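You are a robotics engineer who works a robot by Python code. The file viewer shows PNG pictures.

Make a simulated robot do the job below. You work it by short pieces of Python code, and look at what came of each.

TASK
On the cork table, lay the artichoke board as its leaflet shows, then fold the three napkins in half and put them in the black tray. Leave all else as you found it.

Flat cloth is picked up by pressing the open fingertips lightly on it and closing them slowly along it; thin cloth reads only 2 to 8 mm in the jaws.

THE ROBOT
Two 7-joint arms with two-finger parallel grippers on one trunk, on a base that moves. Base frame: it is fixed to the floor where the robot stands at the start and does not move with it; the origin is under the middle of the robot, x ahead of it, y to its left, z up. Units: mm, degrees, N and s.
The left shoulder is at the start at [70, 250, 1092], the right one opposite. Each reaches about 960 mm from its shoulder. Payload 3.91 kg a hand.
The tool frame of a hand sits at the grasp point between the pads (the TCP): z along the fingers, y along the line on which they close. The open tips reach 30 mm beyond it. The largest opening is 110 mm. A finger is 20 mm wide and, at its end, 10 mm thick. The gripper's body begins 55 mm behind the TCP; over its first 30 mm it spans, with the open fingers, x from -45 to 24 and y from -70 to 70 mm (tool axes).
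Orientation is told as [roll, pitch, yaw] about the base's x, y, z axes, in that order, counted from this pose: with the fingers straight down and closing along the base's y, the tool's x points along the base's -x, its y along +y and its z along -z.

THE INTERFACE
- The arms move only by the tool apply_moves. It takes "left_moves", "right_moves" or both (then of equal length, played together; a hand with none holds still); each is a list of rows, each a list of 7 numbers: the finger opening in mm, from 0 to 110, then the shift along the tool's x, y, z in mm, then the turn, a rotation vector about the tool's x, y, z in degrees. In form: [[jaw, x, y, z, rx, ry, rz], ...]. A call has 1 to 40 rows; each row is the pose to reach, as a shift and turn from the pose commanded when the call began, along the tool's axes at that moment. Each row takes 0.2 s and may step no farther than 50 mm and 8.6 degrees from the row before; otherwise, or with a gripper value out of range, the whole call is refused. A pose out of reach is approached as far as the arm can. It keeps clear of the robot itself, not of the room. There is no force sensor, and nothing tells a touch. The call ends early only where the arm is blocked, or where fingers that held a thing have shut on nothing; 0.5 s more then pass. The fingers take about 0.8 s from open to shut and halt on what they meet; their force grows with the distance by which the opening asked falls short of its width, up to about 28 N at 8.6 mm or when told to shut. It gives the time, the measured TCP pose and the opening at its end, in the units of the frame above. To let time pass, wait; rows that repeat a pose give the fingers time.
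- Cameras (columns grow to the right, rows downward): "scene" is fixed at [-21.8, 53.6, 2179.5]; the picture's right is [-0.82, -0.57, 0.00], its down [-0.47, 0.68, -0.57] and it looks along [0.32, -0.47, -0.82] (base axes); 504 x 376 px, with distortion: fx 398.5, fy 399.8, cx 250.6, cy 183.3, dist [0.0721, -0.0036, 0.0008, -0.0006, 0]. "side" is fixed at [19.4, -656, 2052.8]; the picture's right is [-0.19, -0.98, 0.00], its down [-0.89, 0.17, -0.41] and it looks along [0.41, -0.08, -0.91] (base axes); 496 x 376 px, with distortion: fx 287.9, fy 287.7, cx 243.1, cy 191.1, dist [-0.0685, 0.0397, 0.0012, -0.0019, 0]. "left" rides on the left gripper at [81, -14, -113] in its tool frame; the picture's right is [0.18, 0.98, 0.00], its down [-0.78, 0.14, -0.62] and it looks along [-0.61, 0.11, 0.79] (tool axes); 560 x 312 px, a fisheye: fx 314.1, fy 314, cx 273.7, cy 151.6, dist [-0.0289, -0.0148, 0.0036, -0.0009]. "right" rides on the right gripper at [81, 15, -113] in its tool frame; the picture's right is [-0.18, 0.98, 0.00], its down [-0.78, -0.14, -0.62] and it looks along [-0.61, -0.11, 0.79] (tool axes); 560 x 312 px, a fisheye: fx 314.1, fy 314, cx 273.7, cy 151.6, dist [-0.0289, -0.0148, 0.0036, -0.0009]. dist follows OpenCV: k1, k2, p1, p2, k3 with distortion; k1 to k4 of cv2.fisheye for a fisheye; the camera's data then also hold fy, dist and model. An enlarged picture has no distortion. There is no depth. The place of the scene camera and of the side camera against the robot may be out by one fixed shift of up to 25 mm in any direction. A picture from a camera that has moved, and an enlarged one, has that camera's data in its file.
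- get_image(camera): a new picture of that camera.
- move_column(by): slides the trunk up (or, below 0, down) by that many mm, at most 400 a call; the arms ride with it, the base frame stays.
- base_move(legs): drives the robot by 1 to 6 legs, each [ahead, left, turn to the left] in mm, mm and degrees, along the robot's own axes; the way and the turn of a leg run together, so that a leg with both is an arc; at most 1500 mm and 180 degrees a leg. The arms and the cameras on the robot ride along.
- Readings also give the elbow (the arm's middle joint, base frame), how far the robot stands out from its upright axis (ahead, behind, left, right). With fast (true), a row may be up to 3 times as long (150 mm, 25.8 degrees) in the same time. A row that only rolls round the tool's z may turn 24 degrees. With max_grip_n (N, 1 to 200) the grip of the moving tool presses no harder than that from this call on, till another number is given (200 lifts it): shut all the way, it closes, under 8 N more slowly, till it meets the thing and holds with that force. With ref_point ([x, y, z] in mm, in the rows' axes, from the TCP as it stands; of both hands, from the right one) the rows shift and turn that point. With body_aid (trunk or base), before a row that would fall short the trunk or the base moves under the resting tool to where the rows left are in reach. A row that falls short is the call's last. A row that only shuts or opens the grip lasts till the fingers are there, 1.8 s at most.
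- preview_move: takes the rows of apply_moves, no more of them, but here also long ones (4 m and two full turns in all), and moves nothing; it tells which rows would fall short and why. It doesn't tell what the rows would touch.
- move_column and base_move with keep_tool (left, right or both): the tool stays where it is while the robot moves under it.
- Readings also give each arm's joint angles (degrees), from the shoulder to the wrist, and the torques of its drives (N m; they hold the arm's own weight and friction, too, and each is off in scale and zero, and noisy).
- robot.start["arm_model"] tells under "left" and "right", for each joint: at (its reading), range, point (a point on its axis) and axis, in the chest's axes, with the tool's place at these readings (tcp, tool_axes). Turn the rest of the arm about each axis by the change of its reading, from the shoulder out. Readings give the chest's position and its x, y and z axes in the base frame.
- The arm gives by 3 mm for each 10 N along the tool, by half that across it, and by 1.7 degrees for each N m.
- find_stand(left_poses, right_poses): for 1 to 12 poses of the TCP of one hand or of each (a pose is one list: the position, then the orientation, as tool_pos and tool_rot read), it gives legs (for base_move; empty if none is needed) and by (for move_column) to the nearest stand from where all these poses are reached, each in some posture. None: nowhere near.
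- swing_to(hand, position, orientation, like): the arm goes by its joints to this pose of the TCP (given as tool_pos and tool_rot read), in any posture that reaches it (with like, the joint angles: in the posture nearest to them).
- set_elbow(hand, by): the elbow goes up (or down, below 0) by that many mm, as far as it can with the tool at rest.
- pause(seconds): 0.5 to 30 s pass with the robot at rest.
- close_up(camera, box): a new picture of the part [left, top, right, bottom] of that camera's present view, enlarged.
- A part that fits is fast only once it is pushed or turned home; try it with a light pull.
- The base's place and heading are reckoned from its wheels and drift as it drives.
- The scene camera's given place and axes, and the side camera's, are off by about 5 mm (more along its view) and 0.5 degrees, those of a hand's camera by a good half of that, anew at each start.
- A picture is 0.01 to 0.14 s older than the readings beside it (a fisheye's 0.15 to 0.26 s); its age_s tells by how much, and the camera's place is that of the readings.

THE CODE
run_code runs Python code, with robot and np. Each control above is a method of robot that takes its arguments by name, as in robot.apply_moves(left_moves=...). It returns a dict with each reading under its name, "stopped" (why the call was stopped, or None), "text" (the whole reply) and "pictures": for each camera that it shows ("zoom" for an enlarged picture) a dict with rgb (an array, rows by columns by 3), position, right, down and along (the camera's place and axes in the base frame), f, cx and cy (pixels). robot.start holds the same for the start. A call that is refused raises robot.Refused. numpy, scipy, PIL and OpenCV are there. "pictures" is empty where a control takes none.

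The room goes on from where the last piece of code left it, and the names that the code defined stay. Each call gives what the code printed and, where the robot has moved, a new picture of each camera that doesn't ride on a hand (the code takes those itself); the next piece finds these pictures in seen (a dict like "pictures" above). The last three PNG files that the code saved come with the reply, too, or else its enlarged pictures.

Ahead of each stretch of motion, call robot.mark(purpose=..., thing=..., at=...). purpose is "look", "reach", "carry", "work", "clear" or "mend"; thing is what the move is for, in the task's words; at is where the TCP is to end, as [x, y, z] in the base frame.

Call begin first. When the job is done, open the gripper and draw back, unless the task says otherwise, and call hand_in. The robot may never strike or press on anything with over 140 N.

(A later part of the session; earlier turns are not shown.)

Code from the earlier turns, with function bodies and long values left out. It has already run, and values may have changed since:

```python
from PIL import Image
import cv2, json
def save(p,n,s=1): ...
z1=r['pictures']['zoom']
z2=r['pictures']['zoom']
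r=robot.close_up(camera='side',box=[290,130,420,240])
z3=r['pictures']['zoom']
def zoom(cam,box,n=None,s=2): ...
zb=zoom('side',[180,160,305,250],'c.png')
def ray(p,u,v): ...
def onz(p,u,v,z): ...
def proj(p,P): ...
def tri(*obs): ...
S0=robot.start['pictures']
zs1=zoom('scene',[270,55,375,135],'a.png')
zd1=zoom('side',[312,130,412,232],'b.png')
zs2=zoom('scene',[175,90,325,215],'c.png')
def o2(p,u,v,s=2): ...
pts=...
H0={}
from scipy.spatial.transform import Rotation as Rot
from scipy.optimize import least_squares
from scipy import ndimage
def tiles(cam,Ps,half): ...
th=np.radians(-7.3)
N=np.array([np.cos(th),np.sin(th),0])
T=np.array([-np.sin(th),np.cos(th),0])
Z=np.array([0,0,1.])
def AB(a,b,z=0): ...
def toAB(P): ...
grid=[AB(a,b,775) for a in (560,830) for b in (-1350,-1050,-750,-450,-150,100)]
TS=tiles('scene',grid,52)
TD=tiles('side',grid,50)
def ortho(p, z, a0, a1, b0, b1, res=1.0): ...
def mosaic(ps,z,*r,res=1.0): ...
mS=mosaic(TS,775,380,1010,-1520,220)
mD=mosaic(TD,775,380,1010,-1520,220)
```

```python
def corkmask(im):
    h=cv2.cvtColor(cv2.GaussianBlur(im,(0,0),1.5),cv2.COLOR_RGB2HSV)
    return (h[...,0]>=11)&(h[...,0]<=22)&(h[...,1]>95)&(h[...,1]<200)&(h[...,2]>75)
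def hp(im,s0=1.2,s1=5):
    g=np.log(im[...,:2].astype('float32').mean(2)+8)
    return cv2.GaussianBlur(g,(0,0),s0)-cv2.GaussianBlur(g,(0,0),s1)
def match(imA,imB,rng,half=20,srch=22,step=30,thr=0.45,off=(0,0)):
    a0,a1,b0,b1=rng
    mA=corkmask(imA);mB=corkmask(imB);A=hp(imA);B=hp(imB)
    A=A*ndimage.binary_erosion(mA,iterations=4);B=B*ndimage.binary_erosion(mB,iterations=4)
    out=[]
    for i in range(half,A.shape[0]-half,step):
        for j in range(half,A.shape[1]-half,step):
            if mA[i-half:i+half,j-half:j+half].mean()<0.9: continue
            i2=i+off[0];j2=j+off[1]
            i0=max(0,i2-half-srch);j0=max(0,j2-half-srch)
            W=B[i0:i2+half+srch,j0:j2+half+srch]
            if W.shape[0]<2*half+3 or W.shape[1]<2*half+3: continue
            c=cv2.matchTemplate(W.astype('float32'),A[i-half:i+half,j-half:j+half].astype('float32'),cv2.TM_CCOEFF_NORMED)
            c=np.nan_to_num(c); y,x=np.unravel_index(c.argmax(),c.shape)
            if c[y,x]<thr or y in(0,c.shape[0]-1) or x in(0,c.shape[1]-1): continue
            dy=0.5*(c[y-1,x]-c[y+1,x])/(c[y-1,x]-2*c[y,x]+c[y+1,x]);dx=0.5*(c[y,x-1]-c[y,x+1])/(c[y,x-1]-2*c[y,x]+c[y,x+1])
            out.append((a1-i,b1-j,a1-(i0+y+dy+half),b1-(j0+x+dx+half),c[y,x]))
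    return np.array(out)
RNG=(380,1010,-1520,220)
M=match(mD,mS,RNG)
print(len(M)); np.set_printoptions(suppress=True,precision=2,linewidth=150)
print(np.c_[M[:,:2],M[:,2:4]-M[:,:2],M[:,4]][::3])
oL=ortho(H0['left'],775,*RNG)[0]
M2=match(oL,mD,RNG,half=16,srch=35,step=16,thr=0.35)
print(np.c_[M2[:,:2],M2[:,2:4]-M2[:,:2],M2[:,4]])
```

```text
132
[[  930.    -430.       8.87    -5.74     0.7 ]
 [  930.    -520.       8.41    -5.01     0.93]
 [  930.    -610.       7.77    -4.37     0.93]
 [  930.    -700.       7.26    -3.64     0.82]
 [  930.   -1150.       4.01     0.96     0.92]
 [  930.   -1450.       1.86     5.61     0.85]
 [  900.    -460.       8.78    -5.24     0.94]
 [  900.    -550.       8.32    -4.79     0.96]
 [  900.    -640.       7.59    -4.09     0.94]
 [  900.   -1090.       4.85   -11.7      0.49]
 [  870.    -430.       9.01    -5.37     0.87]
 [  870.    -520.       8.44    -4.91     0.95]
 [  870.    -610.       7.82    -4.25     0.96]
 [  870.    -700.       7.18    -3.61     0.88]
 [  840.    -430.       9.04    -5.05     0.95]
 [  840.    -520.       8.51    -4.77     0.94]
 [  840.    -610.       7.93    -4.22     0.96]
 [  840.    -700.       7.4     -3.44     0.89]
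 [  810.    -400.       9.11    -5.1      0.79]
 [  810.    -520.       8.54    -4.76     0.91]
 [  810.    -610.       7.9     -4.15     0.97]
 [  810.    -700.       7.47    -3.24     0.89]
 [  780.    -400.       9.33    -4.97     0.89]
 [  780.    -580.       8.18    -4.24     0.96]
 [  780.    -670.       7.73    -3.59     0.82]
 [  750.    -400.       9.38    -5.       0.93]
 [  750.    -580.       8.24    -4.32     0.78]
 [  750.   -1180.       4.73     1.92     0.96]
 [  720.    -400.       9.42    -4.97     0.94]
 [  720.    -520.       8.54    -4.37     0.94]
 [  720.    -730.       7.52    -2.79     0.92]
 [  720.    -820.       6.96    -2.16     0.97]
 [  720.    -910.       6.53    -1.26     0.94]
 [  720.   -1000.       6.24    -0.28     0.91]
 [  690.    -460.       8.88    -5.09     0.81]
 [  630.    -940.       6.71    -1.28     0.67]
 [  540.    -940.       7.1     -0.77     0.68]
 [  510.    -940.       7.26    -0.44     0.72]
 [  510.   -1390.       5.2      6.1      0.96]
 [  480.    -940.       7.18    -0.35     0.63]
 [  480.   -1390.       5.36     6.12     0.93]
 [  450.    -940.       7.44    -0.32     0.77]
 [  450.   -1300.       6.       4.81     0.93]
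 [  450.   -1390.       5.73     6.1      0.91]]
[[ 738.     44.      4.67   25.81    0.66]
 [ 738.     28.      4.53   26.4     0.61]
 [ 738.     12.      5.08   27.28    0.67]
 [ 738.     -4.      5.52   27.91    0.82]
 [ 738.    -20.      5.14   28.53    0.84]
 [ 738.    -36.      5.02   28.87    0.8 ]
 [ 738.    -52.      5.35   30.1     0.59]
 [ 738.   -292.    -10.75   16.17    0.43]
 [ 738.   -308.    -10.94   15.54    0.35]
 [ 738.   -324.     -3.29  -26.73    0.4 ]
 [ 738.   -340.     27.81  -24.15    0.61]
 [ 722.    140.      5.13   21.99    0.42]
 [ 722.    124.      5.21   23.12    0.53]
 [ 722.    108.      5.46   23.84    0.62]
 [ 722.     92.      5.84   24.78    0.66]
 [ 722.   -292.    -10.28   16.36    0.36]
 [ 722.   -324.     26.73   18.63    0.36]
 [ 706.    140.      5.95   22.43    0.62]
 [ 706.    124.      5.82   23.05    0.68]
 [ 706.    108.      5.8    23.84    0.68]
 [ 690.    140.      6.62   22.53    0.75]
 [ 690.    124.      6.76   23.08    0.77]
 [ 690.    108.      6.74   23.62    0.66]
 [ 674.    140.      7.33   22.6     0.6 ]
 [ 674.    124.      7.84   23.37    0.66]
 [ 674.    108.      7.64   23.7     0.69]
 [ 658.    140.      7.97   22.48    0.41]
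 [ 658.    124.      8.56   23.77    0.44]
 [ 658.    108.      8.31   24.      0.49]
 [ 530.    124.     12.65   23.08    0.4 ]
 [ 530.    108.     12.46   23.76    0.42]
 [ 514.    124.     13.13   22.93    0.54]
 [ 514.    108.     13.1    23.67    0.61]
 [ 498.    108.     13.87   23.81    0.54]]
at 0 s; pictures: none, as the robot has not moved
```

```python
class Cal:
    def __init__(s):
        s.par={};s.sig={};s.pairs=[];s.extra=[]
        for c in('scene','side'):
            s.add(c+'_r',3,np.radians(0.4));s.add(c+'_p',3,[4,4,7])
        s.add('shift',3,12);s.add('zt',1,100,765)
        for c in('left','right'):
            s.add(c+'_r',3,np.radians(0.25));s.add(c+'_p',3,2.5)
        s.cur=0;s.npic=0
    def add(s,k,n,sig,x0=0):
        s.par[k]=np.zeros(n)+x0;s.sig[k]=(np.zeros(n)+sig,np.zeros(n)+x0)
    def newstand(s,ctr,sig=15):
        s.cur+=1;s.add('st%d'%s.cur,3,[sig,sig,np.radians(1.5)]);
        if s.cur>1: s.par['st%d'%s.cur]=s.par['st%d'%(s.cur-1)].copy()
        s.__dict__.setdefault('ctr',{})[s.cur]=np.array([ctr[0],ctr[1],0.])
    def standT(s,k,par):
        if k==0: return np.eye(3),np.zeros(3)
        x=par['st%d'%k];c,sn=np.cos(x[2]),np.sin(x[2]);R=np.array([[c,-sn,0],[sn,c,0],[0,0,1]])
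        return R,s.ctr[k]-R@s.ctr[k]+np.array([x[0],x[1],0])
    def pose(s,p,par):   # world pose of the camera
        c=p['cam'];A=np.stack([p['right'],p['down'],p['along']],1).astype(float)
        U,_,Vt=np.linalg.svd(A);A=U@Vt
        o=np.array(p['position'],float)+A@par[c+'_p'];A=A@Rot.from_rotvec(par[c+'_r']).as_matrix()
        if c in('scene','side'): return o+par['shift'],A
        k=p.get('id')
        if k and k+'_p' in par:
            o=o+par[k+'_p'];A=Rot.from_rotvec(par[k+'_r']).as_matrix()@A
        R,t=s.standT(p['stand'],par)
        return R@o+t,R@A
    def fix(s,p,own=True):  # corrected picture in the present told frame
        q=dict(p)
        if not own: q['id']=None
        o,A=s.pose(q,s.par);R,t=s.standT(s.cur,s.par);o=R.T@(o-t);A=R.T@A
        q.update(position=o,right=A[:,0],down=A[:,1],along=A[:,2]);return q
    def reg(s,p):
        if p['cam'] in('left','right') and p['id']+'_p' not in s.par:
            s.add(p['id']+'_p',3,1.5);s.add(p['id']+'_r',3,np.radians(0.15))
    def camdir(s,q,P):
        d=np.atleast_2d(P)-q['position'];A=np.stack([q['right'],q['down'],q['along']],1)
        d=d@A;return d/np.linalg.norm(d,axis=1,keepdims=True)
    def addpairs(s,pA,qA,PA,pB,qB,PB,h=0,sig=0.5):
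        s.reg(pA);s.reg(pB)
        m=lambda p:{k:v for k,v in p.items() if k!='rgb'}
        s.pairs.append((m(pA),s.camdir(qA,PA),m(pB),s.camdir(qB,PB),h,sig))
    def res(s,par,split=False):
        out=[]
        for pA,dA,pB,dB,h,sig in s.pairs:
            oA,AA=s.pose(pA,par);oB,AB_=s.pose(pB,par);a=dA@AA.T;b=dB@AB_.T
            if h is None:
                n=np.cross(a,b);n/=np.linalg.norm(n,axis=1,keepdims=True);out.append((n@(oB-oA))/sig)
            else:
                z=par['zt'][0]+(par[h][0] if isinstance(h,str) else h)
                out.append(((oA+a*((z-oA[2])/a[:,2:]))-(oB+b*((z-oB[2])/b[:,2:])))[:,:2].ravel()/sig)
        for f in s.extra: out.append(np.ravel(f(s,par)))
        return out if split else np.concatenate(out)
    def solve(s,verbose=True):
        ks=list(s.par);sg=np.concatenate([s.sig[k][0] for k in ks]);x0=np.concatenate([s.sig[k][1] for k in ks])
        def un(x):
            v=x*sg+x0;d={};i=0
            for k in ks: n=len(s.par[k]);d[k]=v[i:i+n];i+=n
            return d
        def f(x):
            r=s.res(un(x));r=np.sign(r)*np.sqrt(4*np.log1p(r*r/4))
            return np.r_[r,x]
        r=least_squares(f,(np.concatenate([s.par[k] for k in ks])-x0)/sg,max_nfev=60)
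        s.par=un(r.x);s.sd=un(np.sqrt(np.diag(np.linalg.inv(r.jac.T@r.jac))));s.sd['zt']=s.sd['zt']-765
        if verbose:
            for k in ks:
                if k.startswith('pic'):continue
                g=np.degrees if k.endswith('_r') else (lambda v:v)
                print(k,g(s.par[k]).round(3),'+-',g(s.sd[k]).round(3))
            print('med res',[round(float(np.median(abs(x))),2) for x in s.res(s.par,True)])
    @property
    def zt(s): return float(s.par['zt'][0])
C=Cal()
for c in('scene','side'): S0[c]['cam']=c
for z,c in((z1,'scene'),(z2,'side'),(z3,'side'),(zb,'side'),(zs1,'scene'),(zs2,'scene'),(zd1,'side')): z['cam']=c
def tag(p,c):
    p['cam']=c;p['stand']=C.cur;C.npic+=1;p['id']='pic%d'%C.npic;return p
tag(H0['left'],'left');tag(H0['right'],'right')
def PAB(M,i,z): return M[:,i:i+1]*N+M[:,i+1:i+2]*T+z*Z
Mg=M[M[:,4]>0.75]
C.addpairs(S0['side'],S0['side'],PAB(Mg,0,775),S0['scene'],S0['scene'],PAB(Mg,2,775),sig=0.4)
Mg=M2[(M2[:,4]>0.4)&(M2[:,1]>-100)]
C.addpairs(H0['left'],H0['left'],PAB(Mg,0,775),S0['side'],S0['side'],PAB(Mg,2,775),sig=0.8)
C.solve()
```

```text
scene_r [ 0.2   0.36 -0.22] +- [0.04 0.13 0.16]
scene_p [1.94 1.87 1.58] +- [3.17 3.18 5.48]
side_r [-0.05 -0.05  0.1 ] +- [0.11 0.1  0.18]
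side_p [ 0.65 -1.2   1.05] +- [3.63 3.09 4.59]
shift [-10.94  -8.51 -11.8 ] +- [5.3  5.09 7.36]
zt [794.97] +- [4.15]
left_r [ 0.06 -0.03  0.04] +- [0.23 0.21 0.18]
left_p [ 0.28  0.72 -0.06] +- [2.46 2.45 2.47]
right_r [ 0.  0. -0.] +- [0.25 0.25 0.25]
right_p [ 0. -0.  0.] +- [2.5 2.5 2.5]
med res [0.13, 0.14]
at 0 s; pictures: none, as the robot has not moved
```

```python
for z in TS: z['cam']='scene'
for z in TD: z['cam']='side'
def gridimg(im,rng,res=1,step=50,s=1):
    a0,a1,b0,b1=rng; im=np.ascontiguousarray(im.copy())
    for a in range(int(np.ceil(a0/step)*step),int(a1),step):
        i=int((a1-a)/res);cv2.line(im,(0,i),(10,i),(255,255,0),1);cv2.putText(im,str(a),(12,i+4),0,0.4,(255,255,0))
    for b in range(int(np.ceil(b0/step)*step),int(b1),step):
        j=int((b1-b)/res);cv2.line(im,(j,0),(j,10),(255,255,0),1);cv2.putText(im,str(b),(j-18,22),0,0.4,(255,255,0))
    return im
mD=mosaic([C.fix(z) for z in TD],C.zt,*RNG)
Image.fromarray(gridimg(mD,RNG)).save('a.png')
pts1={'green':((234,156),(502,100)),'bowl':((426,190),(592,210)),'red':((646,278),(687,376)),
'standA':((142,317),(318,164)),'standB':((781,369),(698,503)),'black':((337,377),(410,288)),'cream':((199,505),(234,305)),
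'dish1':((504,410),(492,389)),'dish2':((669,487),(544,520)),'tea2':((789,616),(541,661)),'napFR':((408,484),(401,384)),'corner':((306,50),(655,56))}
pts2={'yellow':((157,605),(135,161)),'tea1':((359,471),(439,176)),'bFR':((659,316),(866,244)),'bNR':((895,476),(914,600)),'bFL':((246,680),(151,282)),'hR':((682,407),(786,356)),'hr':((804,477),(823,524))}
O={}
for pts,za,zb_ in((pts1,zs1,zd1),(pts2,zs2,zb)):
    for k,(a,b) in pts.items():
        X,e=tri(o2(C.fix(za),*a),o2(C.fix(zb_),*b));O[k]=X;print(k,X,toAB(X)-[0,0,C.zt],e)
```

```text
green [  692.1 -1417.3   833.7] [  866.58 -1317.87    38.73] [0.8, 0.8]
bowl [  587.4 -1433.6   850.6] [  764.8  -1347.34    55.63] [0.0, 0.0]
red [  466.7 -1457.7   833.5] [  648.14 -1386.58    38.53] [1.2, 1.2]
standA [  658.4 -1267.2   849. ] [  814.08 -1173.27    54.03] [0.5, 0.5]
standB [  374.5 -1417.7   850.4] [  551.6  -1358.62    55.43] [0.0, 0.0]
black [  563.8 -1304.7   830.5] [  725.01 -1222.49    35.53] [0.1, 0.1]
cream [  573.6 -1185.3   831.5] [  719.56 -1102.81    36.53] [0.0, 0.0]
dish1 [  481.5 -1330.    832.7] [  646.59 -1258.04    37.73] [0.1, 0.1]
dish2 [  388.  -1329.1   832.2] [  553.74 -1269.03    37.23] [0.1, 0.1]
tea2 [  304.5 -1302.3   813.4] [  467.51 -1253.05    18.43] [0.1, 0.1]
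napFR [  510.  -1291.    797.3] [  669.91 -1215.73     2.33] [0.4, 0.4]
corner [  730.2 -1566.9   790.2] [  923.38 -1461.42    -4.77] [0.1, 0.1]
yellow [ 656.2 -568.3  832.5] [ 723.09 -480.31   37.53] [0.4, 0.4]
tea1 [ 621.3 -745.6  813.4] [ 711.   -660.61   18.43] [0.7, 0.7]
bFR [ 526.3 -986.8  813.7] [ 647.42 -911.93   18.73] [0.4, 0.4]
bNR [ 310.6 -956.9  813.2] [ 429.67 -909.68   18.23] [0.1, 0.1]
bFL [ 583.5 -565.6  811.1] [ 650.64 -486.87   16.13] [1.8, 1.8]
hR [ 465.4 -922.2  815.8] [ 578.81 -855.59   20.83] [0.1, 0.1]
hr [ 362.1 -917.7  816. ] [ 475.77 -864.25   21.03] [0.1, 0.1]
at 0 s; pictures: a.png
```

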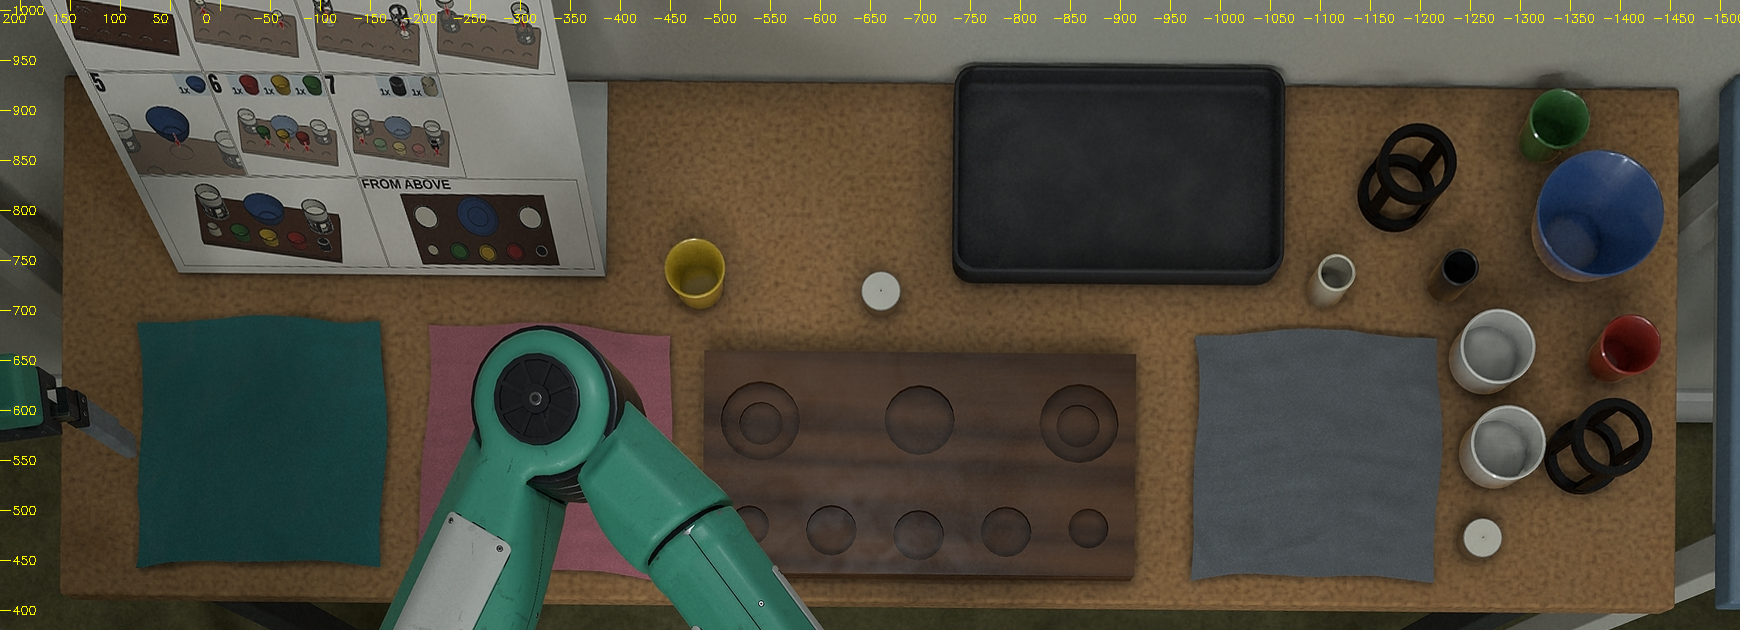

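```python
AM=robot.start['arm_model']
R0=np.diag([-1.,1,-1])
def rpy2R(r): return Rot.from_euler('xyz',r,degrees=True).as_matrix()@R0
def R2rpy(R): return Rot.from_matrix(R@R0.T).as_euler('xyz',degrees=True)
def FK(h,q):
    m=AM[h];R=np.eye(3);t=np.zeros(3);pts=[]
    for i in range(7):
        p=np.array(m['point'][i]);ax=np.array(m['axis'][i]);ax=ax/np.linalg.norm(ax)
        pts.append(R@p+t)
        Ri=Rot.from_rotvec(ax*np.radians(q[i]-m['at'][i])).as_matrix()
        t=t+R@(p-Ri@p);R=R@Ri
    return R@np.array(m['tcp'])+t,R@np.array(m['tool_axes']).T,pts
def IK(h,P,R,q0,w=0.02):
    rg=np.array(AM[h]['range']);q0=np.clip(np.array(q0,float),rg[:,0]+1,rg[:,1]-1)
    def f(q):
        p,r,_=FK(h,q);return np.r_[p-P,200*Rot.from_matrix(r@R.T).as_rotvec(),w*(q-q0)]
    r=least_squares(f,q0,bounds=(rg[:,0],rg[:,1]));return r.x,np.linalg.norm(r.fun[:6])
ST=dict(robot.start)
def rows_for(h,poses,st=None):
    st=st or ST
    P0=np.array(st[h+'_tool_pos']);Rr=rpy2R(st[h+'_tool_rot'])
    return [[float(j)]+[float(v) for v in Rr.T@(np.array(P)-P0)]+[float(v) for v in np.degrees(Rot.from_matrix(Rr.T@R).as_rotvec())] for j,P,R in poses]
a0,b0=130,-870
def rel(a,b,z): return np.array([a-a0,b-b0,z])
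seq=[rel(467,-1253,900),rel(467,-1253,830),rel(579,-856,900),rel(552,-1358,900),rel(814,-1173,900),rel(582,-545,900),rel(866,-1318,900),rel(480,-530,900)]
r=robot.preview_move(right_moves=rows_for('right',[(80,P,rpy2R([0,0,0])) for P in seq]));print(r['text']);print(r.keys())
for q0 in (ST['right_joint angles'],[96,18,-85,104,97,-96,86],[96,18,-85,104,-83,96,-94]):
    q=q0
    for P in seq:
        q,e=IK('right',P-np.array([0,0,1095]),rpy2R([0,0,0]),q);print(P,q.round(0),round(e,1),FK('right',q)[2][3].round(0))
    print()
```

```text
Traceback (most recent call last):
  File "code11", line 26, in <module>
    r=robot.preview_move(right_moves=rows_for('right',[(80,P,rpy2R([0,0,0])) for P in seq]));print(r['text']);print(r.keys())
Refused: row 8 goes too far
at 0 s; pictures: scene, side
```

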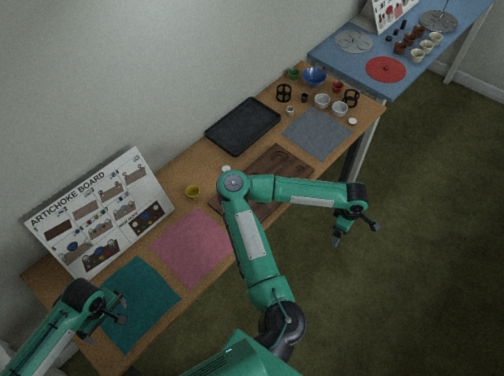

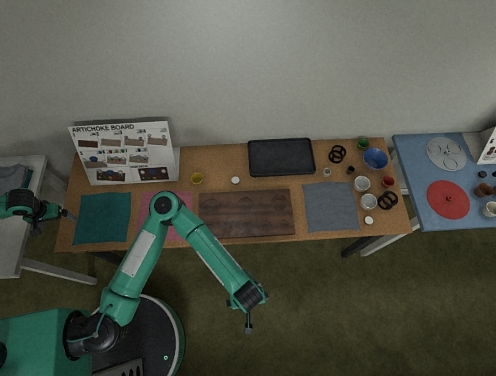

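```python
r=robot.preview_move(right_moves=rows_for('right',[(80,P,rpy2R([0,0,0])) for P in seq[:6]]));print(r['text']);print(r.keys())
for q0 in (ST['right_joint angles'],[96,18,-85,104,97,-96,86],[96,18,-85,104,-83,96,-94]):
    q=q0
    for P in seq:
        q,e=IK('right',P-np.array([0,0,1095]),rpy2R([0,0,0]),q);print(P,q.round(0),round(e,1),FK('right',q)[2][3].round(0))
    print()
```

```text
right hand would fall short: row 3, 4, 6 (row 3: the arm would meet the robot's body; short by 384.0 mm and 0.0 degrees; no clear posture reaches the last pose from here; it does with the base 71.0 mm ahead and 71.0 to the left and the trunk moved by 150.0; it does with the tool turned by [21.0, -21.0, 0.0] degrees about the base axes; with body_aid the robot looks for a place from which the rows are in reach)
dict_keys(['stopped', 'text', 'right hand would fall short', 'pictures'])
[ 337 -383  900] [133. -23. 133. 140.  77.  47.  83.] 0.0 [ 350. -107.  242.]
[ 337 -383  830] [123. -19. 138. 139.  94.  44.  72.] 0.0 [ 397. -134.  192.]
[449  14 900] [123. -23. 147. 107.  75.  88. 118.] 264.9 [ 388. -103.  188.]
[ 422 -488  900] [120. -14. 121. 119.  72.  58.  88.] 0.0 [ 412. -171.  186.]
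[ 684 -303  900] [116. -23. 136.  79.  57.  64. 141.] 0.0 [ 410. -106.  148.]
[452 325 900] [ 80. -23. 147.   2.  79.  99. 172.] 347.7 [ 432. -104.  -87.]
[ 736 -448  900] [102.  -8. 117.  57.  65.  77. 137.] 0.0 [ 460. -214.   73.]
[350 340 900] [ 74. -23. 147.   2.  82. 103. 172.] 419.6 [ 422. -104. -121.]

[ 337 -383  900] [ 90.  91. -91. 140.  90. -90.  49.] 0.0 [  80. -650.   -4.]
[ 337 -383  830] [ 83.  90. -98. 139.  79. -80.  50.] 0.0 [  88. -650.   -9.]
[449  14 900] [ 91.  18. -91. 112.  90. -89.  94.] 0.0 [ 454. -356.    2.]
[ 422 -488  900] [ 91.  90. -91. 119.  90. -90.  29.] 0.0 [  89. -650.   -4.]
[ 684 -303  900] [ 90.  43. -91.  79.  90. -90.  37.] 0.0 [ 375. -507.   -2.]
[452 325 900] [ 90. -23. -90.  67.  90. -86.  90.] 21.9 [428. -75.  -5.]
[ 736 -448  900] [ 90.  44. -91.  57.  90. -90.  13.] 0.0 [ 371. -512.   -3.]
[350 340 900] [ 89. -23. -90.  81.  89. -83. 104.] 37.6 [428. -75.  -7.]

[ 337 -383  900] [  90.   91.  -91.  140.  -90.   90. -131.] 0.0 [  80. -650.   -4.]
[ 337 -383  830] [  83.   90.  -98.  139. -101.   80. -130.] 0.0 [  88. -650.   -9.]
[449  14 900] [ 91.  18. -91. 112. -90.  89. -86.] 0.0 [ 454. -357.    2.]
[ 422 -488  900] [  91.   90.  -91.  119.  -90.   90. -151.] 0.0 [  89. -650.   -4.]
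[ 684 -303  900] [  90.   43.  -91.   79.  -90.   90. -143.] 0.0 [ 375. -507.   -2.]
[452 325 900] [ 90. -23. -90.  67. -90.  86. -90.] 21.9 [428. -75.  -5.]
[ 736 -448  900] [  90.   44.  -91.   57.  -90.   90. -167.] 0.0 [ 371. -512.   -3.]
[350 340 900] [ 89. -23. -90.  81. -91.  83. -76.] 37.6 [428. -75.  -7.]
at 0 s; pictures: scene, side
```

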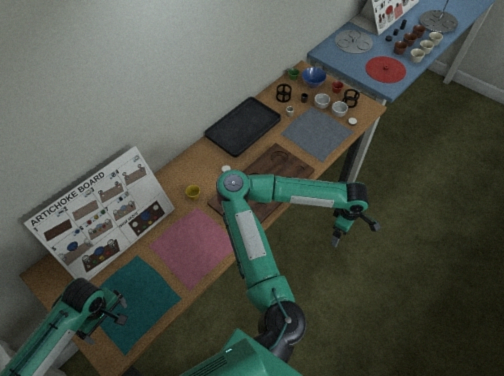

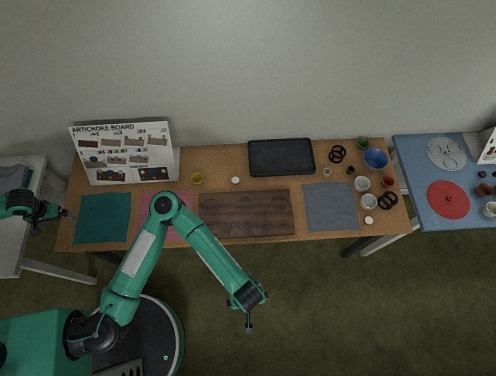

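```python
def zoomat(cam,P,half=None,mm=None):
    p=C.fix(S0[cam]) if cam in S0 else None
    u,v=proj(p,P)[0];W=p['rgb'].shape[1]
    w=half or W/12;h=w*376/W
    z=zoom(cam,[float(max(0,u-w)),float(max(0,v-h)),float(min(W,u+w)),float(min(376,v+h))]);z['cam']=cam;return z
def circ(c,r,n=72):
    t=np.linspace(0,2*np.pi,n,endpoint=False);return np.array(c)+r*np.c_[np.cos(t),np.sin(t),0*t]
def crop(q,P,half=60,s=5,draw=(),gam=0.7):
    u,v=proj(q,P)[0];u0=int(round(u-half));v0=int(round(v-half))
    Mx=np.array([[s,0,(0.5-u0)*s-0.5],[0,s,(0.5-v0)*s-0.5]],float)
    im=cv2.warpAffine(np.asarray(q['rgb']).astype('uint8'),Mx,(2*half*s,2*half*s),flags=cv2.INTER_CUBIC)
    im=np.ascontiguousarray((255*(im/255.)**gam).astype('uint8'))
    for pts in draw:
        for x,y in proj(q,pts)@Mx[:,:2].T+Mx[:,2]: cv2.circle(im,(int(round(x*4)),int(round(y*4))),4,(255,0,255),-1,cv2.LINE_AA,2)
    return im
def sheet(ims,n,cols=4):
    h=max(i.shape[0] for i in ims);w=max(i.shape[1] for i in ims);rows=(len(ims)+cols-1)//cols
    S=np.zeros((h*rows,w*min(cols,len(ims)),3),'uint8')
    for k,i in enumerate(ims): S[k//cols*h:k//cols*h+i.shape[0],k%cols*w:k%cols*w+i.shape[1]]=i
    Image.fromarray(S).save(n)
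names=['tea1','tea2','standA','standB','dish1','dish2','bowl','green','red','yellow','black','cream']
ZS={k:zoomat('scene',O[k]-[0,0,15]) for k in names};ZD={k:zoomat('side',O[k]-[0,0,15]) for k in names}
sheet([crop(C.fix(Zz[k]),O[k]-[0,0,20],72,3) for Zz in(ZS,ZD) for k in ['tea2','standA','standB','dish1']],'a.png')
sheet([crop(C.fix(Zz[k]),O[k]-[0,0,20],72,3) for Zz in(ZS,ZD) for k in ['bowl','red','yellow','cream']],'b.png')
```

```text
at 0 s; pictures: a.png, b.png
```

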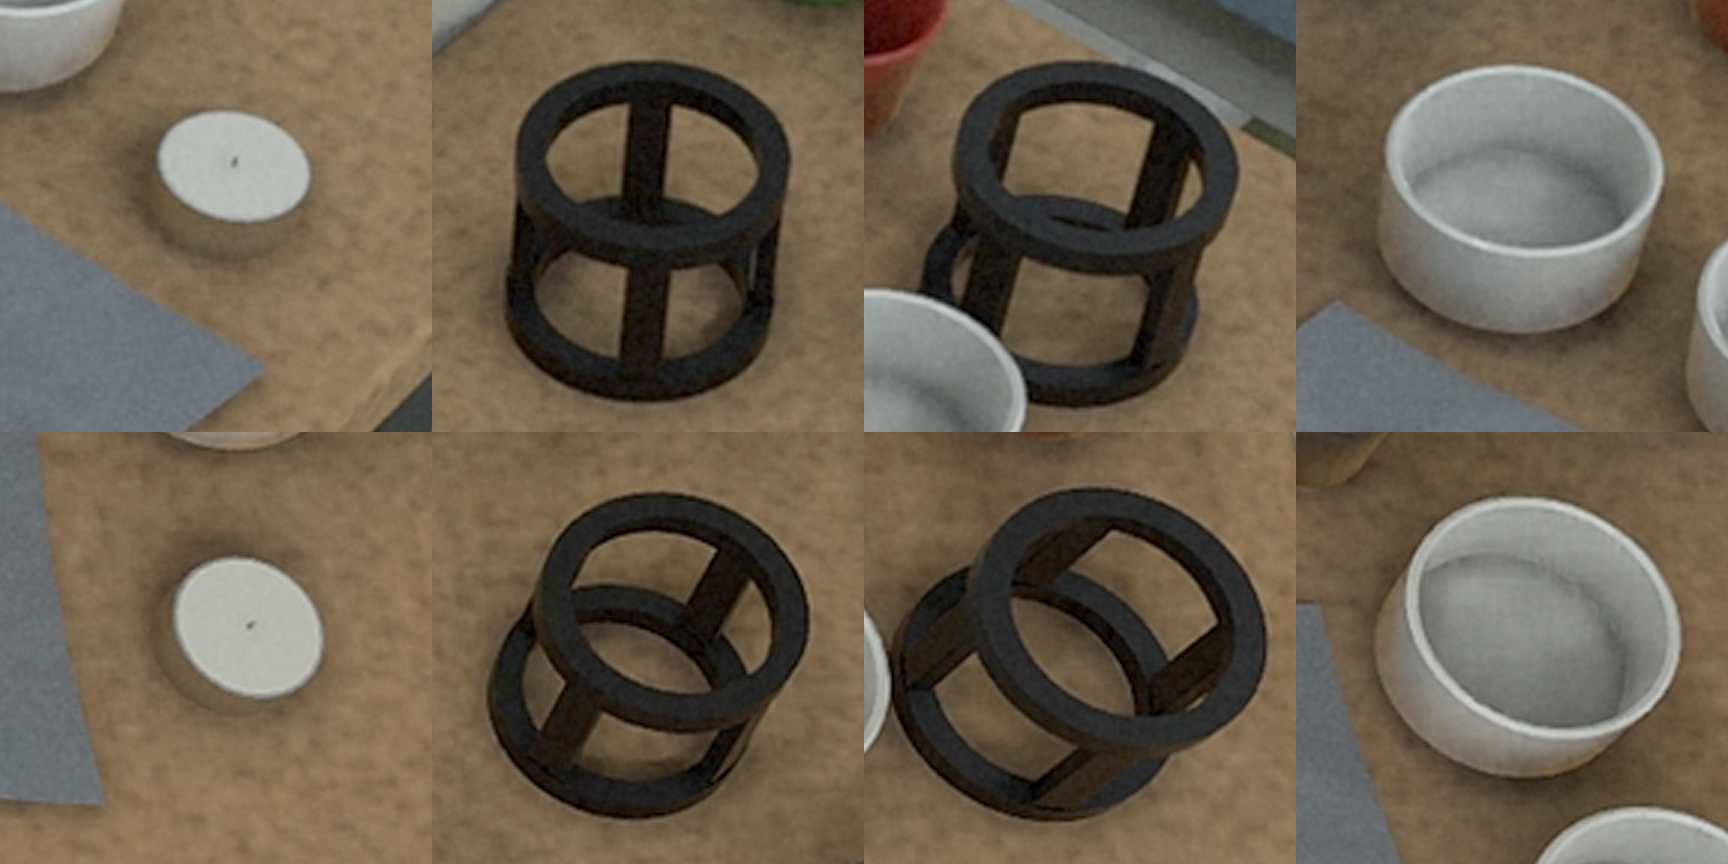

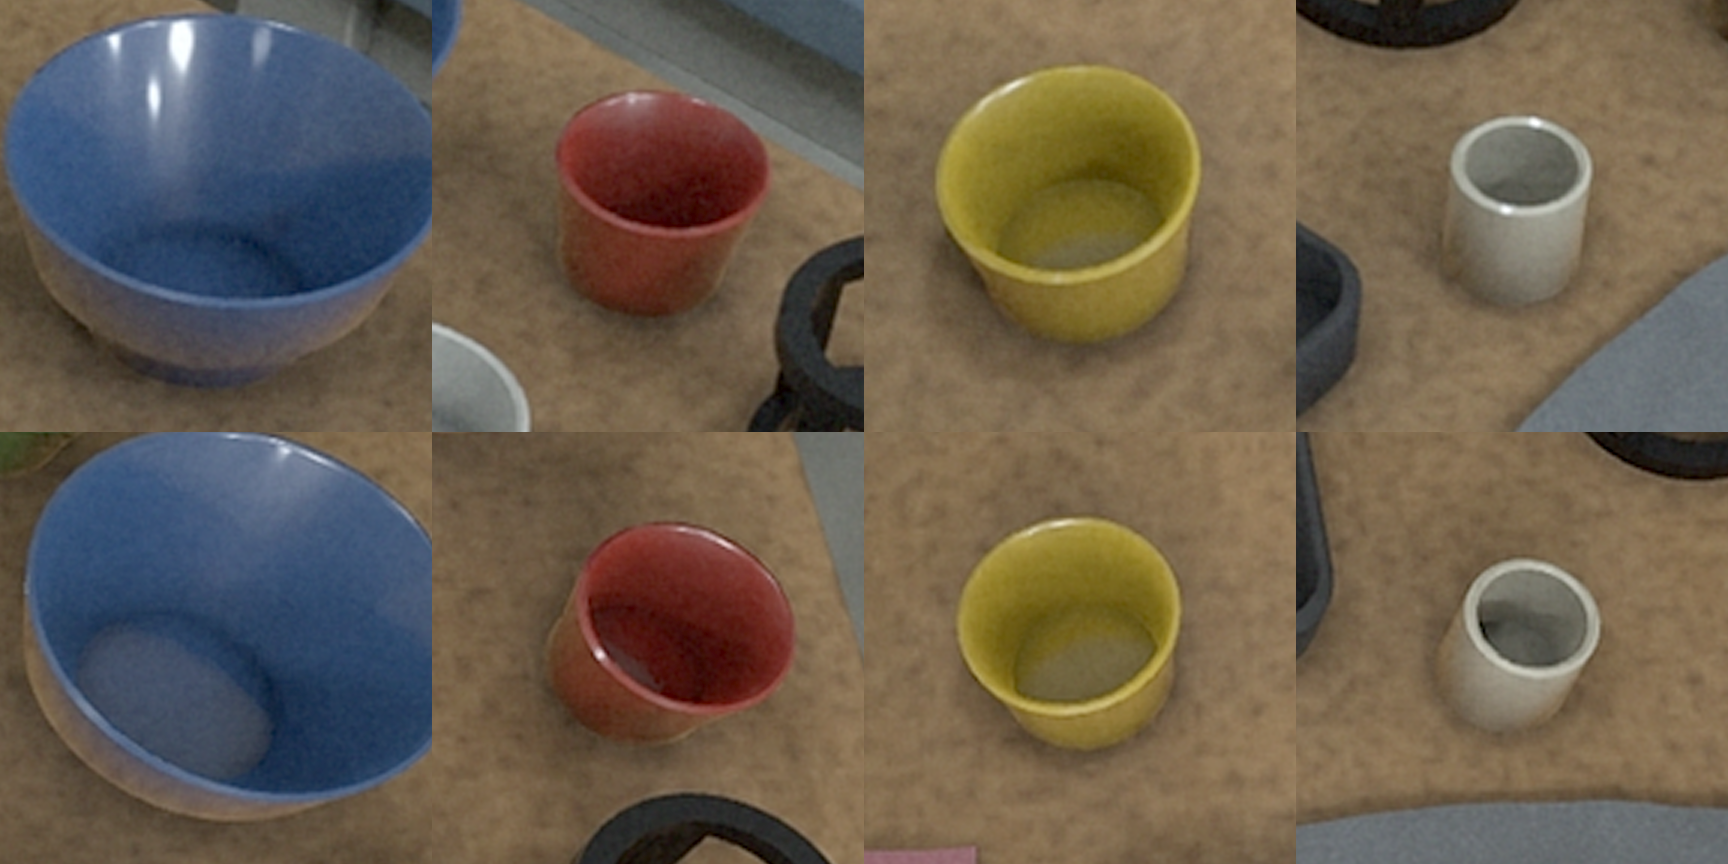

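```python
def samp(q,P,blur=0.6):
    key='_f%s'%blur
    if key not in q: q[key]=cv2.GaussianBlur(np.sqrt(np.asarray(q['rgb']).astype('float32')+4),(0,0),blur)
    uv=proj(q,P.reshape(-1,3)).astype('float32').reshape(P.shape[0],-1,2)
    out=cv2.remap(q[key],uv[...,0],uv[...,1],cv2.INTER_CUBIC,borderMode=cv2.BORDER_REPLICATE)
    h,w=q['rgb'].shape[:2]
    ok=((uv[...,0]>1)&(uv[...,0]<w-2)&(uv[...,1]>1)&(uv[...,1]<h-2)).all(1)
    return out,ok
def edges(q,c,r,w,arc=None,sign=0,n=90):
    t=np.linspace(0,2*np.pi,n,endpoint=False) if arc is None else np.radians(np.linspace(arc[0],arc[1],n))
    rr=r+np.arange(-w,w+.01,0.1);D=np.c_[np.cos(t),np.sin(t),0*t]
    P=np.array(c)+rr[None,:,None]*D[:,None,:]
    v,ok=samp(q,P);v=ndimage.gaussian_filter1d(v,2.5,axis=1,order=1,mode='nearest');v=ndimage.gaussian_filter1d(v,0.8,axis=0)
    g=np.linalg.norm(v,axis=2) if sign==0 else np.maximum(sign*v.sum(2),0)
    g=g*np.exp(-0.5*((rr-r)/(w*0.9))**2)
    k=g.argmax(1);ok&=(k>2)&(k<len(rr)-3)
    return P[np.arange(n),k][ok],g[np.arange(n),k][ok]
def fitc(qs,c,r,freez=False,freer=True,ws=(3,2,1.2,1.0),arc=None,sign=0):
    c=np.array(c,float)
    for w in ws:
        E=[]
        for i,q in enumerate(qs):
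            a=arc[i] if isinstance(arc,list) else arc
            P,g=edges(q,c,r,w,a,sign);E.append((np.array(q['position']),P,np.sqrt(np.minimum(g/np.percentile(g,70),1))))
        def un(x): return np.array([x[0],x[1],x[2] if freez else c[2]]),(x[3] if freer else r)
        def f(x):
            cc,rr=un(x);out=[]
            for o,P,wt in E:
                Q=o+(P-o)*((cc[2]-o[2])/(P[:,2:]-o[2]));out.append(wt*(np.linalg.norm((Q-cc)[:,:2],axis=1)-rr))
            return np.concatenate(out)
        s=least_squares(f,np.r_[c,r],loss='cauchy',f_scale=0.3);c,r=un(s.x)
    return c,r,float(np.median(abs(s.fun)))
RAD={'tea1':19,'tea2':19,'standA':36,'standB':36,'dish1':36.5,'dish2':36.5,'bowl':59,'green':29,'red':29,'yellow':29,'black':18,'cream':18}
def refit_objs(names,show=True):
    ims=[]
    for k in names:
        qs=[C.fix(ZS[k]),C.fix(ZD[k])]
        c,r,e=fitc(qs,O[k],RAD[k],freez=True);O[k]=c;RAD[k]=r
        print(k,c.round(1),'AB',(toAB(c)-[0,0,C.zt]).round(1),'r',round(r,1),round(e,2))
        ims+= [crop(q,c,80 if k=='bowl' else 60,2,[circ(c,r,36)]) for q in qs]
    if show: sheet(ims,'a.png',6)
refit_objs(names)
zt=C.zt
HO={'L':AB(582,-545,zt+18),'M':AB(583,-700,zt+18),'R':AB(579,-856,zt+18),'f1':AB(480,-532,zt+18),'f2':AB(477,-613,zt+18),'f3':AB(472,-698,zt+18),'f4':AB(475,-783,zt+18),'f5':AB(477,-864,zt+18)}
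HR={'L':38,'M':34,'R':38,'f1':20,'f2':24.5,'f3':24.5,'f4':24.5,'f5':20}
HD={k:zoomat('side',HO[k]) for k in HO};HS={k:zoomat('scene',HO[k]) for k in HO}
ims=[]
for k in HO:
    if k=='f1':continue
    qs=[C.fix(HD[k])]+([C.fix(HS[k])] if k in('R','f5','f2') else [])
    c,r,e=fitc(qs,HO[k],HR[k],freez=len(qs)>1);HO[k]=c;HR[k]=r
    print(k,c.round(1),'AB',(toAB(c)-[0,0,C.zt]).round(1),'r',round(r,1),round(e,2))
    ims+= [crop(q,c,60,3,[circ(c,r,24)]) for q in qs]
sheet(ims,'b.png',5)
```

```text
tea1 [ 621.5 -745.5  811.2] AB [ 711.2 -660.5   16.2] r 18.9 0.09
tea2 [  304.5 -1303.8   810.8] AB [  467.7 -1254.5    15.8] r 19.1 0.1
standA [  659.8 -1268.6   849.3] AB [  815.6 -1174.5    54.3] r 36.9 0.04
standB [  375.4 -1420.3   849.7] AB [  552.8 -1361.1    54.7] r 36.9 0.01
dish1 [  481.6 -1330.7   832.5] AB [  646.8 -1258.8    37.5] r 36.4 0.08
dish2 [  387.5 -1328.9   832.6] AB [  553.3 -1268.9    37.7] r 36.4 0.09
bowl [  588.9 -1435.    851.3] AB [  766.4 -1348.5    56.4] r 59.4 0.08
green [  693.2 -1417.8   832.2] AB [  867.7 -1318.2    37.2] r 28.9 0.12
red [  467.6 -1460.2   832. ] AB [  649.3 -1389.     37. ] r 27.5 0.11
yellow [ 656.8 -567.8  830.7] AB [ 723.6 -479.7   35.7] r 29.2 0.09
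black [  563.8 -1303.4   833. ] AB [  724.9 -1221.2    38. ] r 16.2 0.15
cream [  573.7 -1185.9   829.5] AB [  719.8 -1103.4    34.5] r 18.2 0.09
L [ 509.1 -611.2  813. ] AB [ 582.6 -541.6   18. ] r 38.8 0.06
M [ 489.6 -767.1  813. ] AB [ 583.1 -698.6   18. ] r 34.2 0.06
R [ 465.6 -921.8  815.2] AB [ 578.9 -855.1   20.2] r 38.6 0.08
f2 [ 392.6 -666.9  814.2] AB [ 474.2 -611.6   19.3] r 24.6 0.07
f3 [ 377.3 -751.6  813. ] AB [ 469.8 -697.5   18. ] r 24.7 0.05
f4 [ 369.6 -837.6  813. ] AB [ 473.  -783.9   18. ] r 24.7 0.06
f5 [ 362.2 -918.3  814.6] AB [ 475.9 -864.8   19.6] r 19.6 0.01
at 0 s; pictures: a.png, b.png
```

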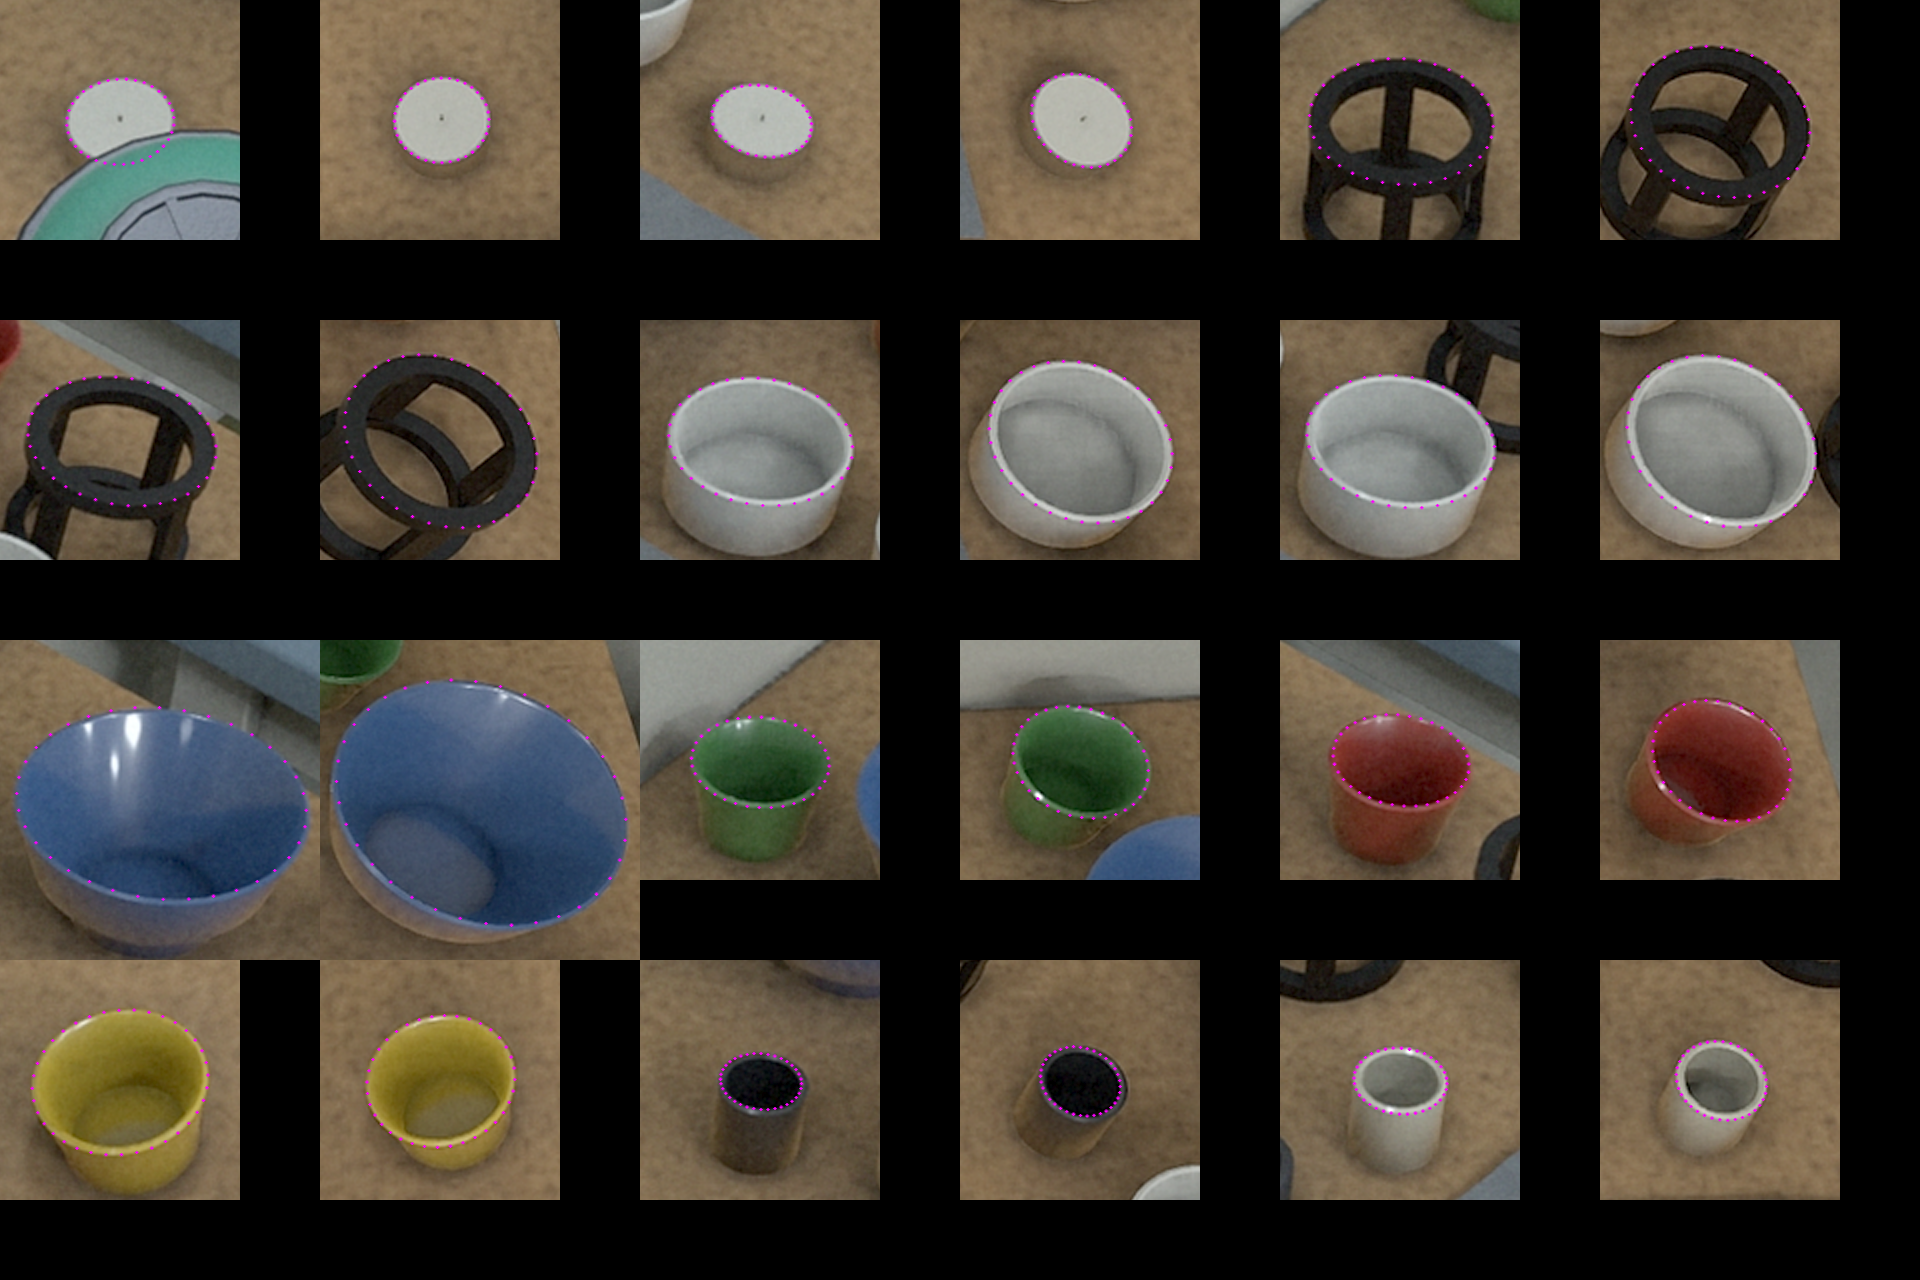

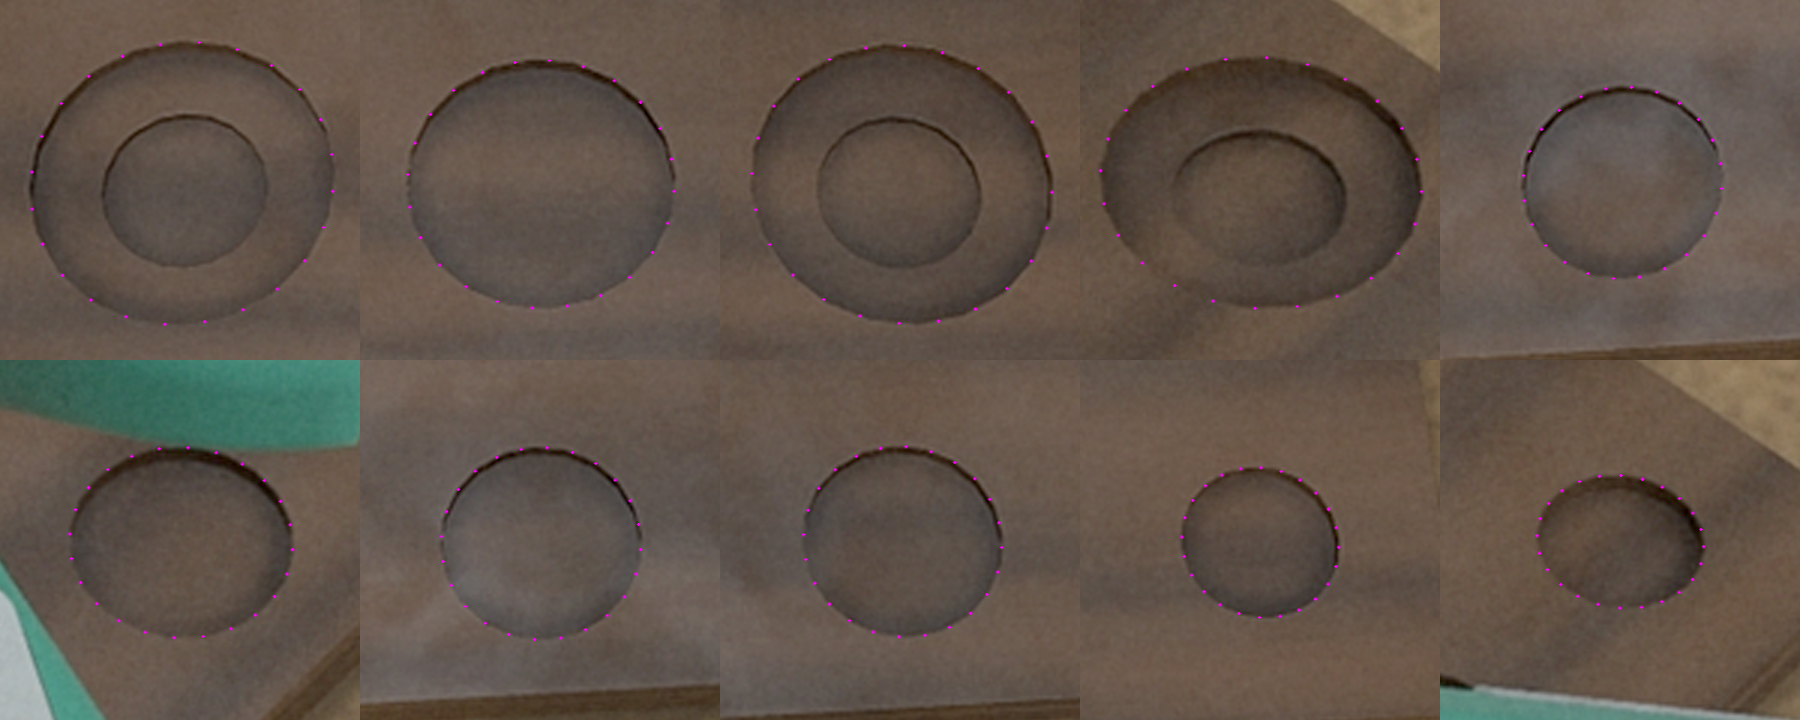

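```python
def evalstand(a0,b0,psi,dz,show=False):
    ch=AB(a0,b0,1095.5+dz);hd=-7.3+psi;Rb=Rot.from_euler('z',hd,degrees=True).as_matrix()
    tg=[('tea2',O['tea2'],0),('standB',O['standB'],-35),('standA',O['standA'],0),('green',O['green'],0),('bowl',O['bowl'],0),('red',O['red'],0),('R',HO['R'],0),('L',HO['L']+[0,0,80],30),('L',HO['L'],30),('f1',HO['f1']+[0,0,30],30),('f2',HO['f2']+[0,0,30],0),('f5',HO['f5']+[0,0,30],0)]
    q=[90,60,-80,110,90,-90,50];out=[]
    for k,P,yaw in tg:
        q,e=IK('right',Rb.T@(P+[0,0,15]-ch),Rb.T@rpy2R([0,0,yaw-7.3]),[80,q[1],-80,q[3],90,-90,q[6]])
        out.append(q)
        if show: print(k,q.round(0),round(e,1),toAB(Rb@FK('right',q)[2][3]+ch).round(0))
    out=np.array(out);return out[:,1].min().round(),out[:,3].min().round(),out[:,3].max().round()
for a0_,b0_,psi,dz in[(130,-830,15,100),(130,-800,10,100),(110,-800,15,100),(100,-830,20,100),(130,-760,0,100),(130,-800,10,50)]:
    print(a0_,b0_,psi,dz,evalstand(a0_,b0_,psi,dz))
evalstand(120,-810,15,100,True)
# direct joint path of the posture change
q0=np.array(ST['right_joint angles'])
for like in([80,90,-80,135,90,-90,50],[80,90,-80,135,-90,90,-130],[0,80,10,135,90,90,50]):
    q1,e=IK('right',np.array([230,-500,-190]),rpy2R([0,0,-15]),like);print(q1.round(0),e)
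    for s in np.linspace(0,1,6):
        p,R,pts=FK('right',q0+(q1-q0)*s);print('  ',p.round(0),pts[3].round(0),R[:,2].round(1))
```

```text
130 -830 15 100 (np.float64(-8.0), np.float64(62.0), np.float64(137.0))
130 -800 10 100 (np.float64(-10.0), np.float64(54.0), np.float64(137.0))
110 -800 15 100 (np.float64(-3.0), np.float64(52.0), np.float64(138.0))
100 -830 20 100 (np.float64(-2.0), np.float64(57.0), np.float64(137.0))
130 -760 0 100 (np.float64(-14.0), np.float64(31.0), np.float64(133.0))
130 -800 10 50 (np.float64(-10.0), np.float64(57.0), np.float64(140.0))
tea2 [  65.  112. -108.  131.   67.  -54.   40.] 0.0 [  232. -1431.  1241.]
standB [  75.  111. -102.  112.   85.  -64.   51.] 0.0 [  229. -1433.  1220.]
standA [ 71.  68. -85.  84.  84. -77.  31.] 0.0 [  498. -1344.  1141.]
green [ 69.  66. -83.  57.  89. -76.   6.] 0.0 [  509. -1333.  1130.]
bowl [ 69.  83. -87.  79.  91. -72.  11.] 0.0 [  417. -1397.  1168.]
red [ 70.  98. -97.  94.  91. -63.  10.] 0.0 [  320. -1428.  1202.]
R [ 59.  45. -84. 122.  64. -88.  91.] 0.0 [  569. -1225.  1043.]
L [ 79.  -0. -91.  84.  79. -88.  69.] 0.0 [ 624. -909. 1117.]
L [ 73.  -1. -95.  79.  74. -82.  67.] 0.0 [ 611. -907. 1072.]
f1 [ 73.  -5. -95.  91.  73. -87.  82.] 0.0 [ 602. -881. 1075.]
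f2 [ 70.   5. -94. 106.  70. -90. 116.] 0.0 [ 619. -953. 1056.]
f5 [ 69.  44. -98. 138.  63. -86. 111.] 0.0 [  590. -1216.  1083.]
[ 82. 122. -84. 141.  92. -86.  34.] 0.006008249124557785
   [  79. -681. -147.] [ 388. -480.   66.] [ 0.  0. -1.]
   [-189. -631.  131.] [ 308. -567.   42.] [-0.9 -0.2 -0.4]
   [-102. -394.  422.] [ 209. -623.   25.] [-0.7  0.4  0.6]
   [ 259. -289.  407.] [ 100. -649.   15.] [0.5 0.7 0.6]
   [ 432. -405.   91.] [ -14. -641.   15.] [ 0.9  0.2 -0.4]
   [ 230. -500. -190.] [-126. -599.   26.] [-0. -0. -1.]
[  82.  122.  -84.  141.  -88.   86. -146.] 0.0060127550573002
   [  79. -681. -147.] [ 388. -480.   66.] [ 0.  0. -1.]
   [-111. -526.   52.] [ 308. -567.   42.] [-0.5  0.3 -0.8]
   [ -28. -325.  197.] [ 209. -623.   25.] [-0.3  0.7 -0.6]
   [ 194. -270.  169.] [ 100. -649.   15.] [ 0.1  0.8 -0.6]
   [ 314. -375.   -2.] [ -14. -641.   15.] [ 0.3  0.4 -0.9]
   [ 230. -500. -190.] [-126. -599.   26.] [-0. -0. -1.]
[ 67.  -5.  76. 141.  96. 115.  63.] 0.009959819095449312
   [  79. -681. -147.] [ 388. -480.   66.] [ 0.  0. -1.]
   [ 119. -655. -138.] [ 421. -436.   29.] [-0. -0. -1.]
   [ 157. -624. -140.] [ 444. -389.  -14.] [-0. -0. -1.]
   [ 189. -588. -151.] [ 454. -339.  -61.] [-0. -0. -1.]
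   [ 214. -546. -168.] [ 453. -288. -109.] [-0. -0. -1.]
   [ 230. -500. -190.] [ 439. -236. -154.] [-0. -0. -1.]
at 0 s; pictures: none, as the robot has not moved
```

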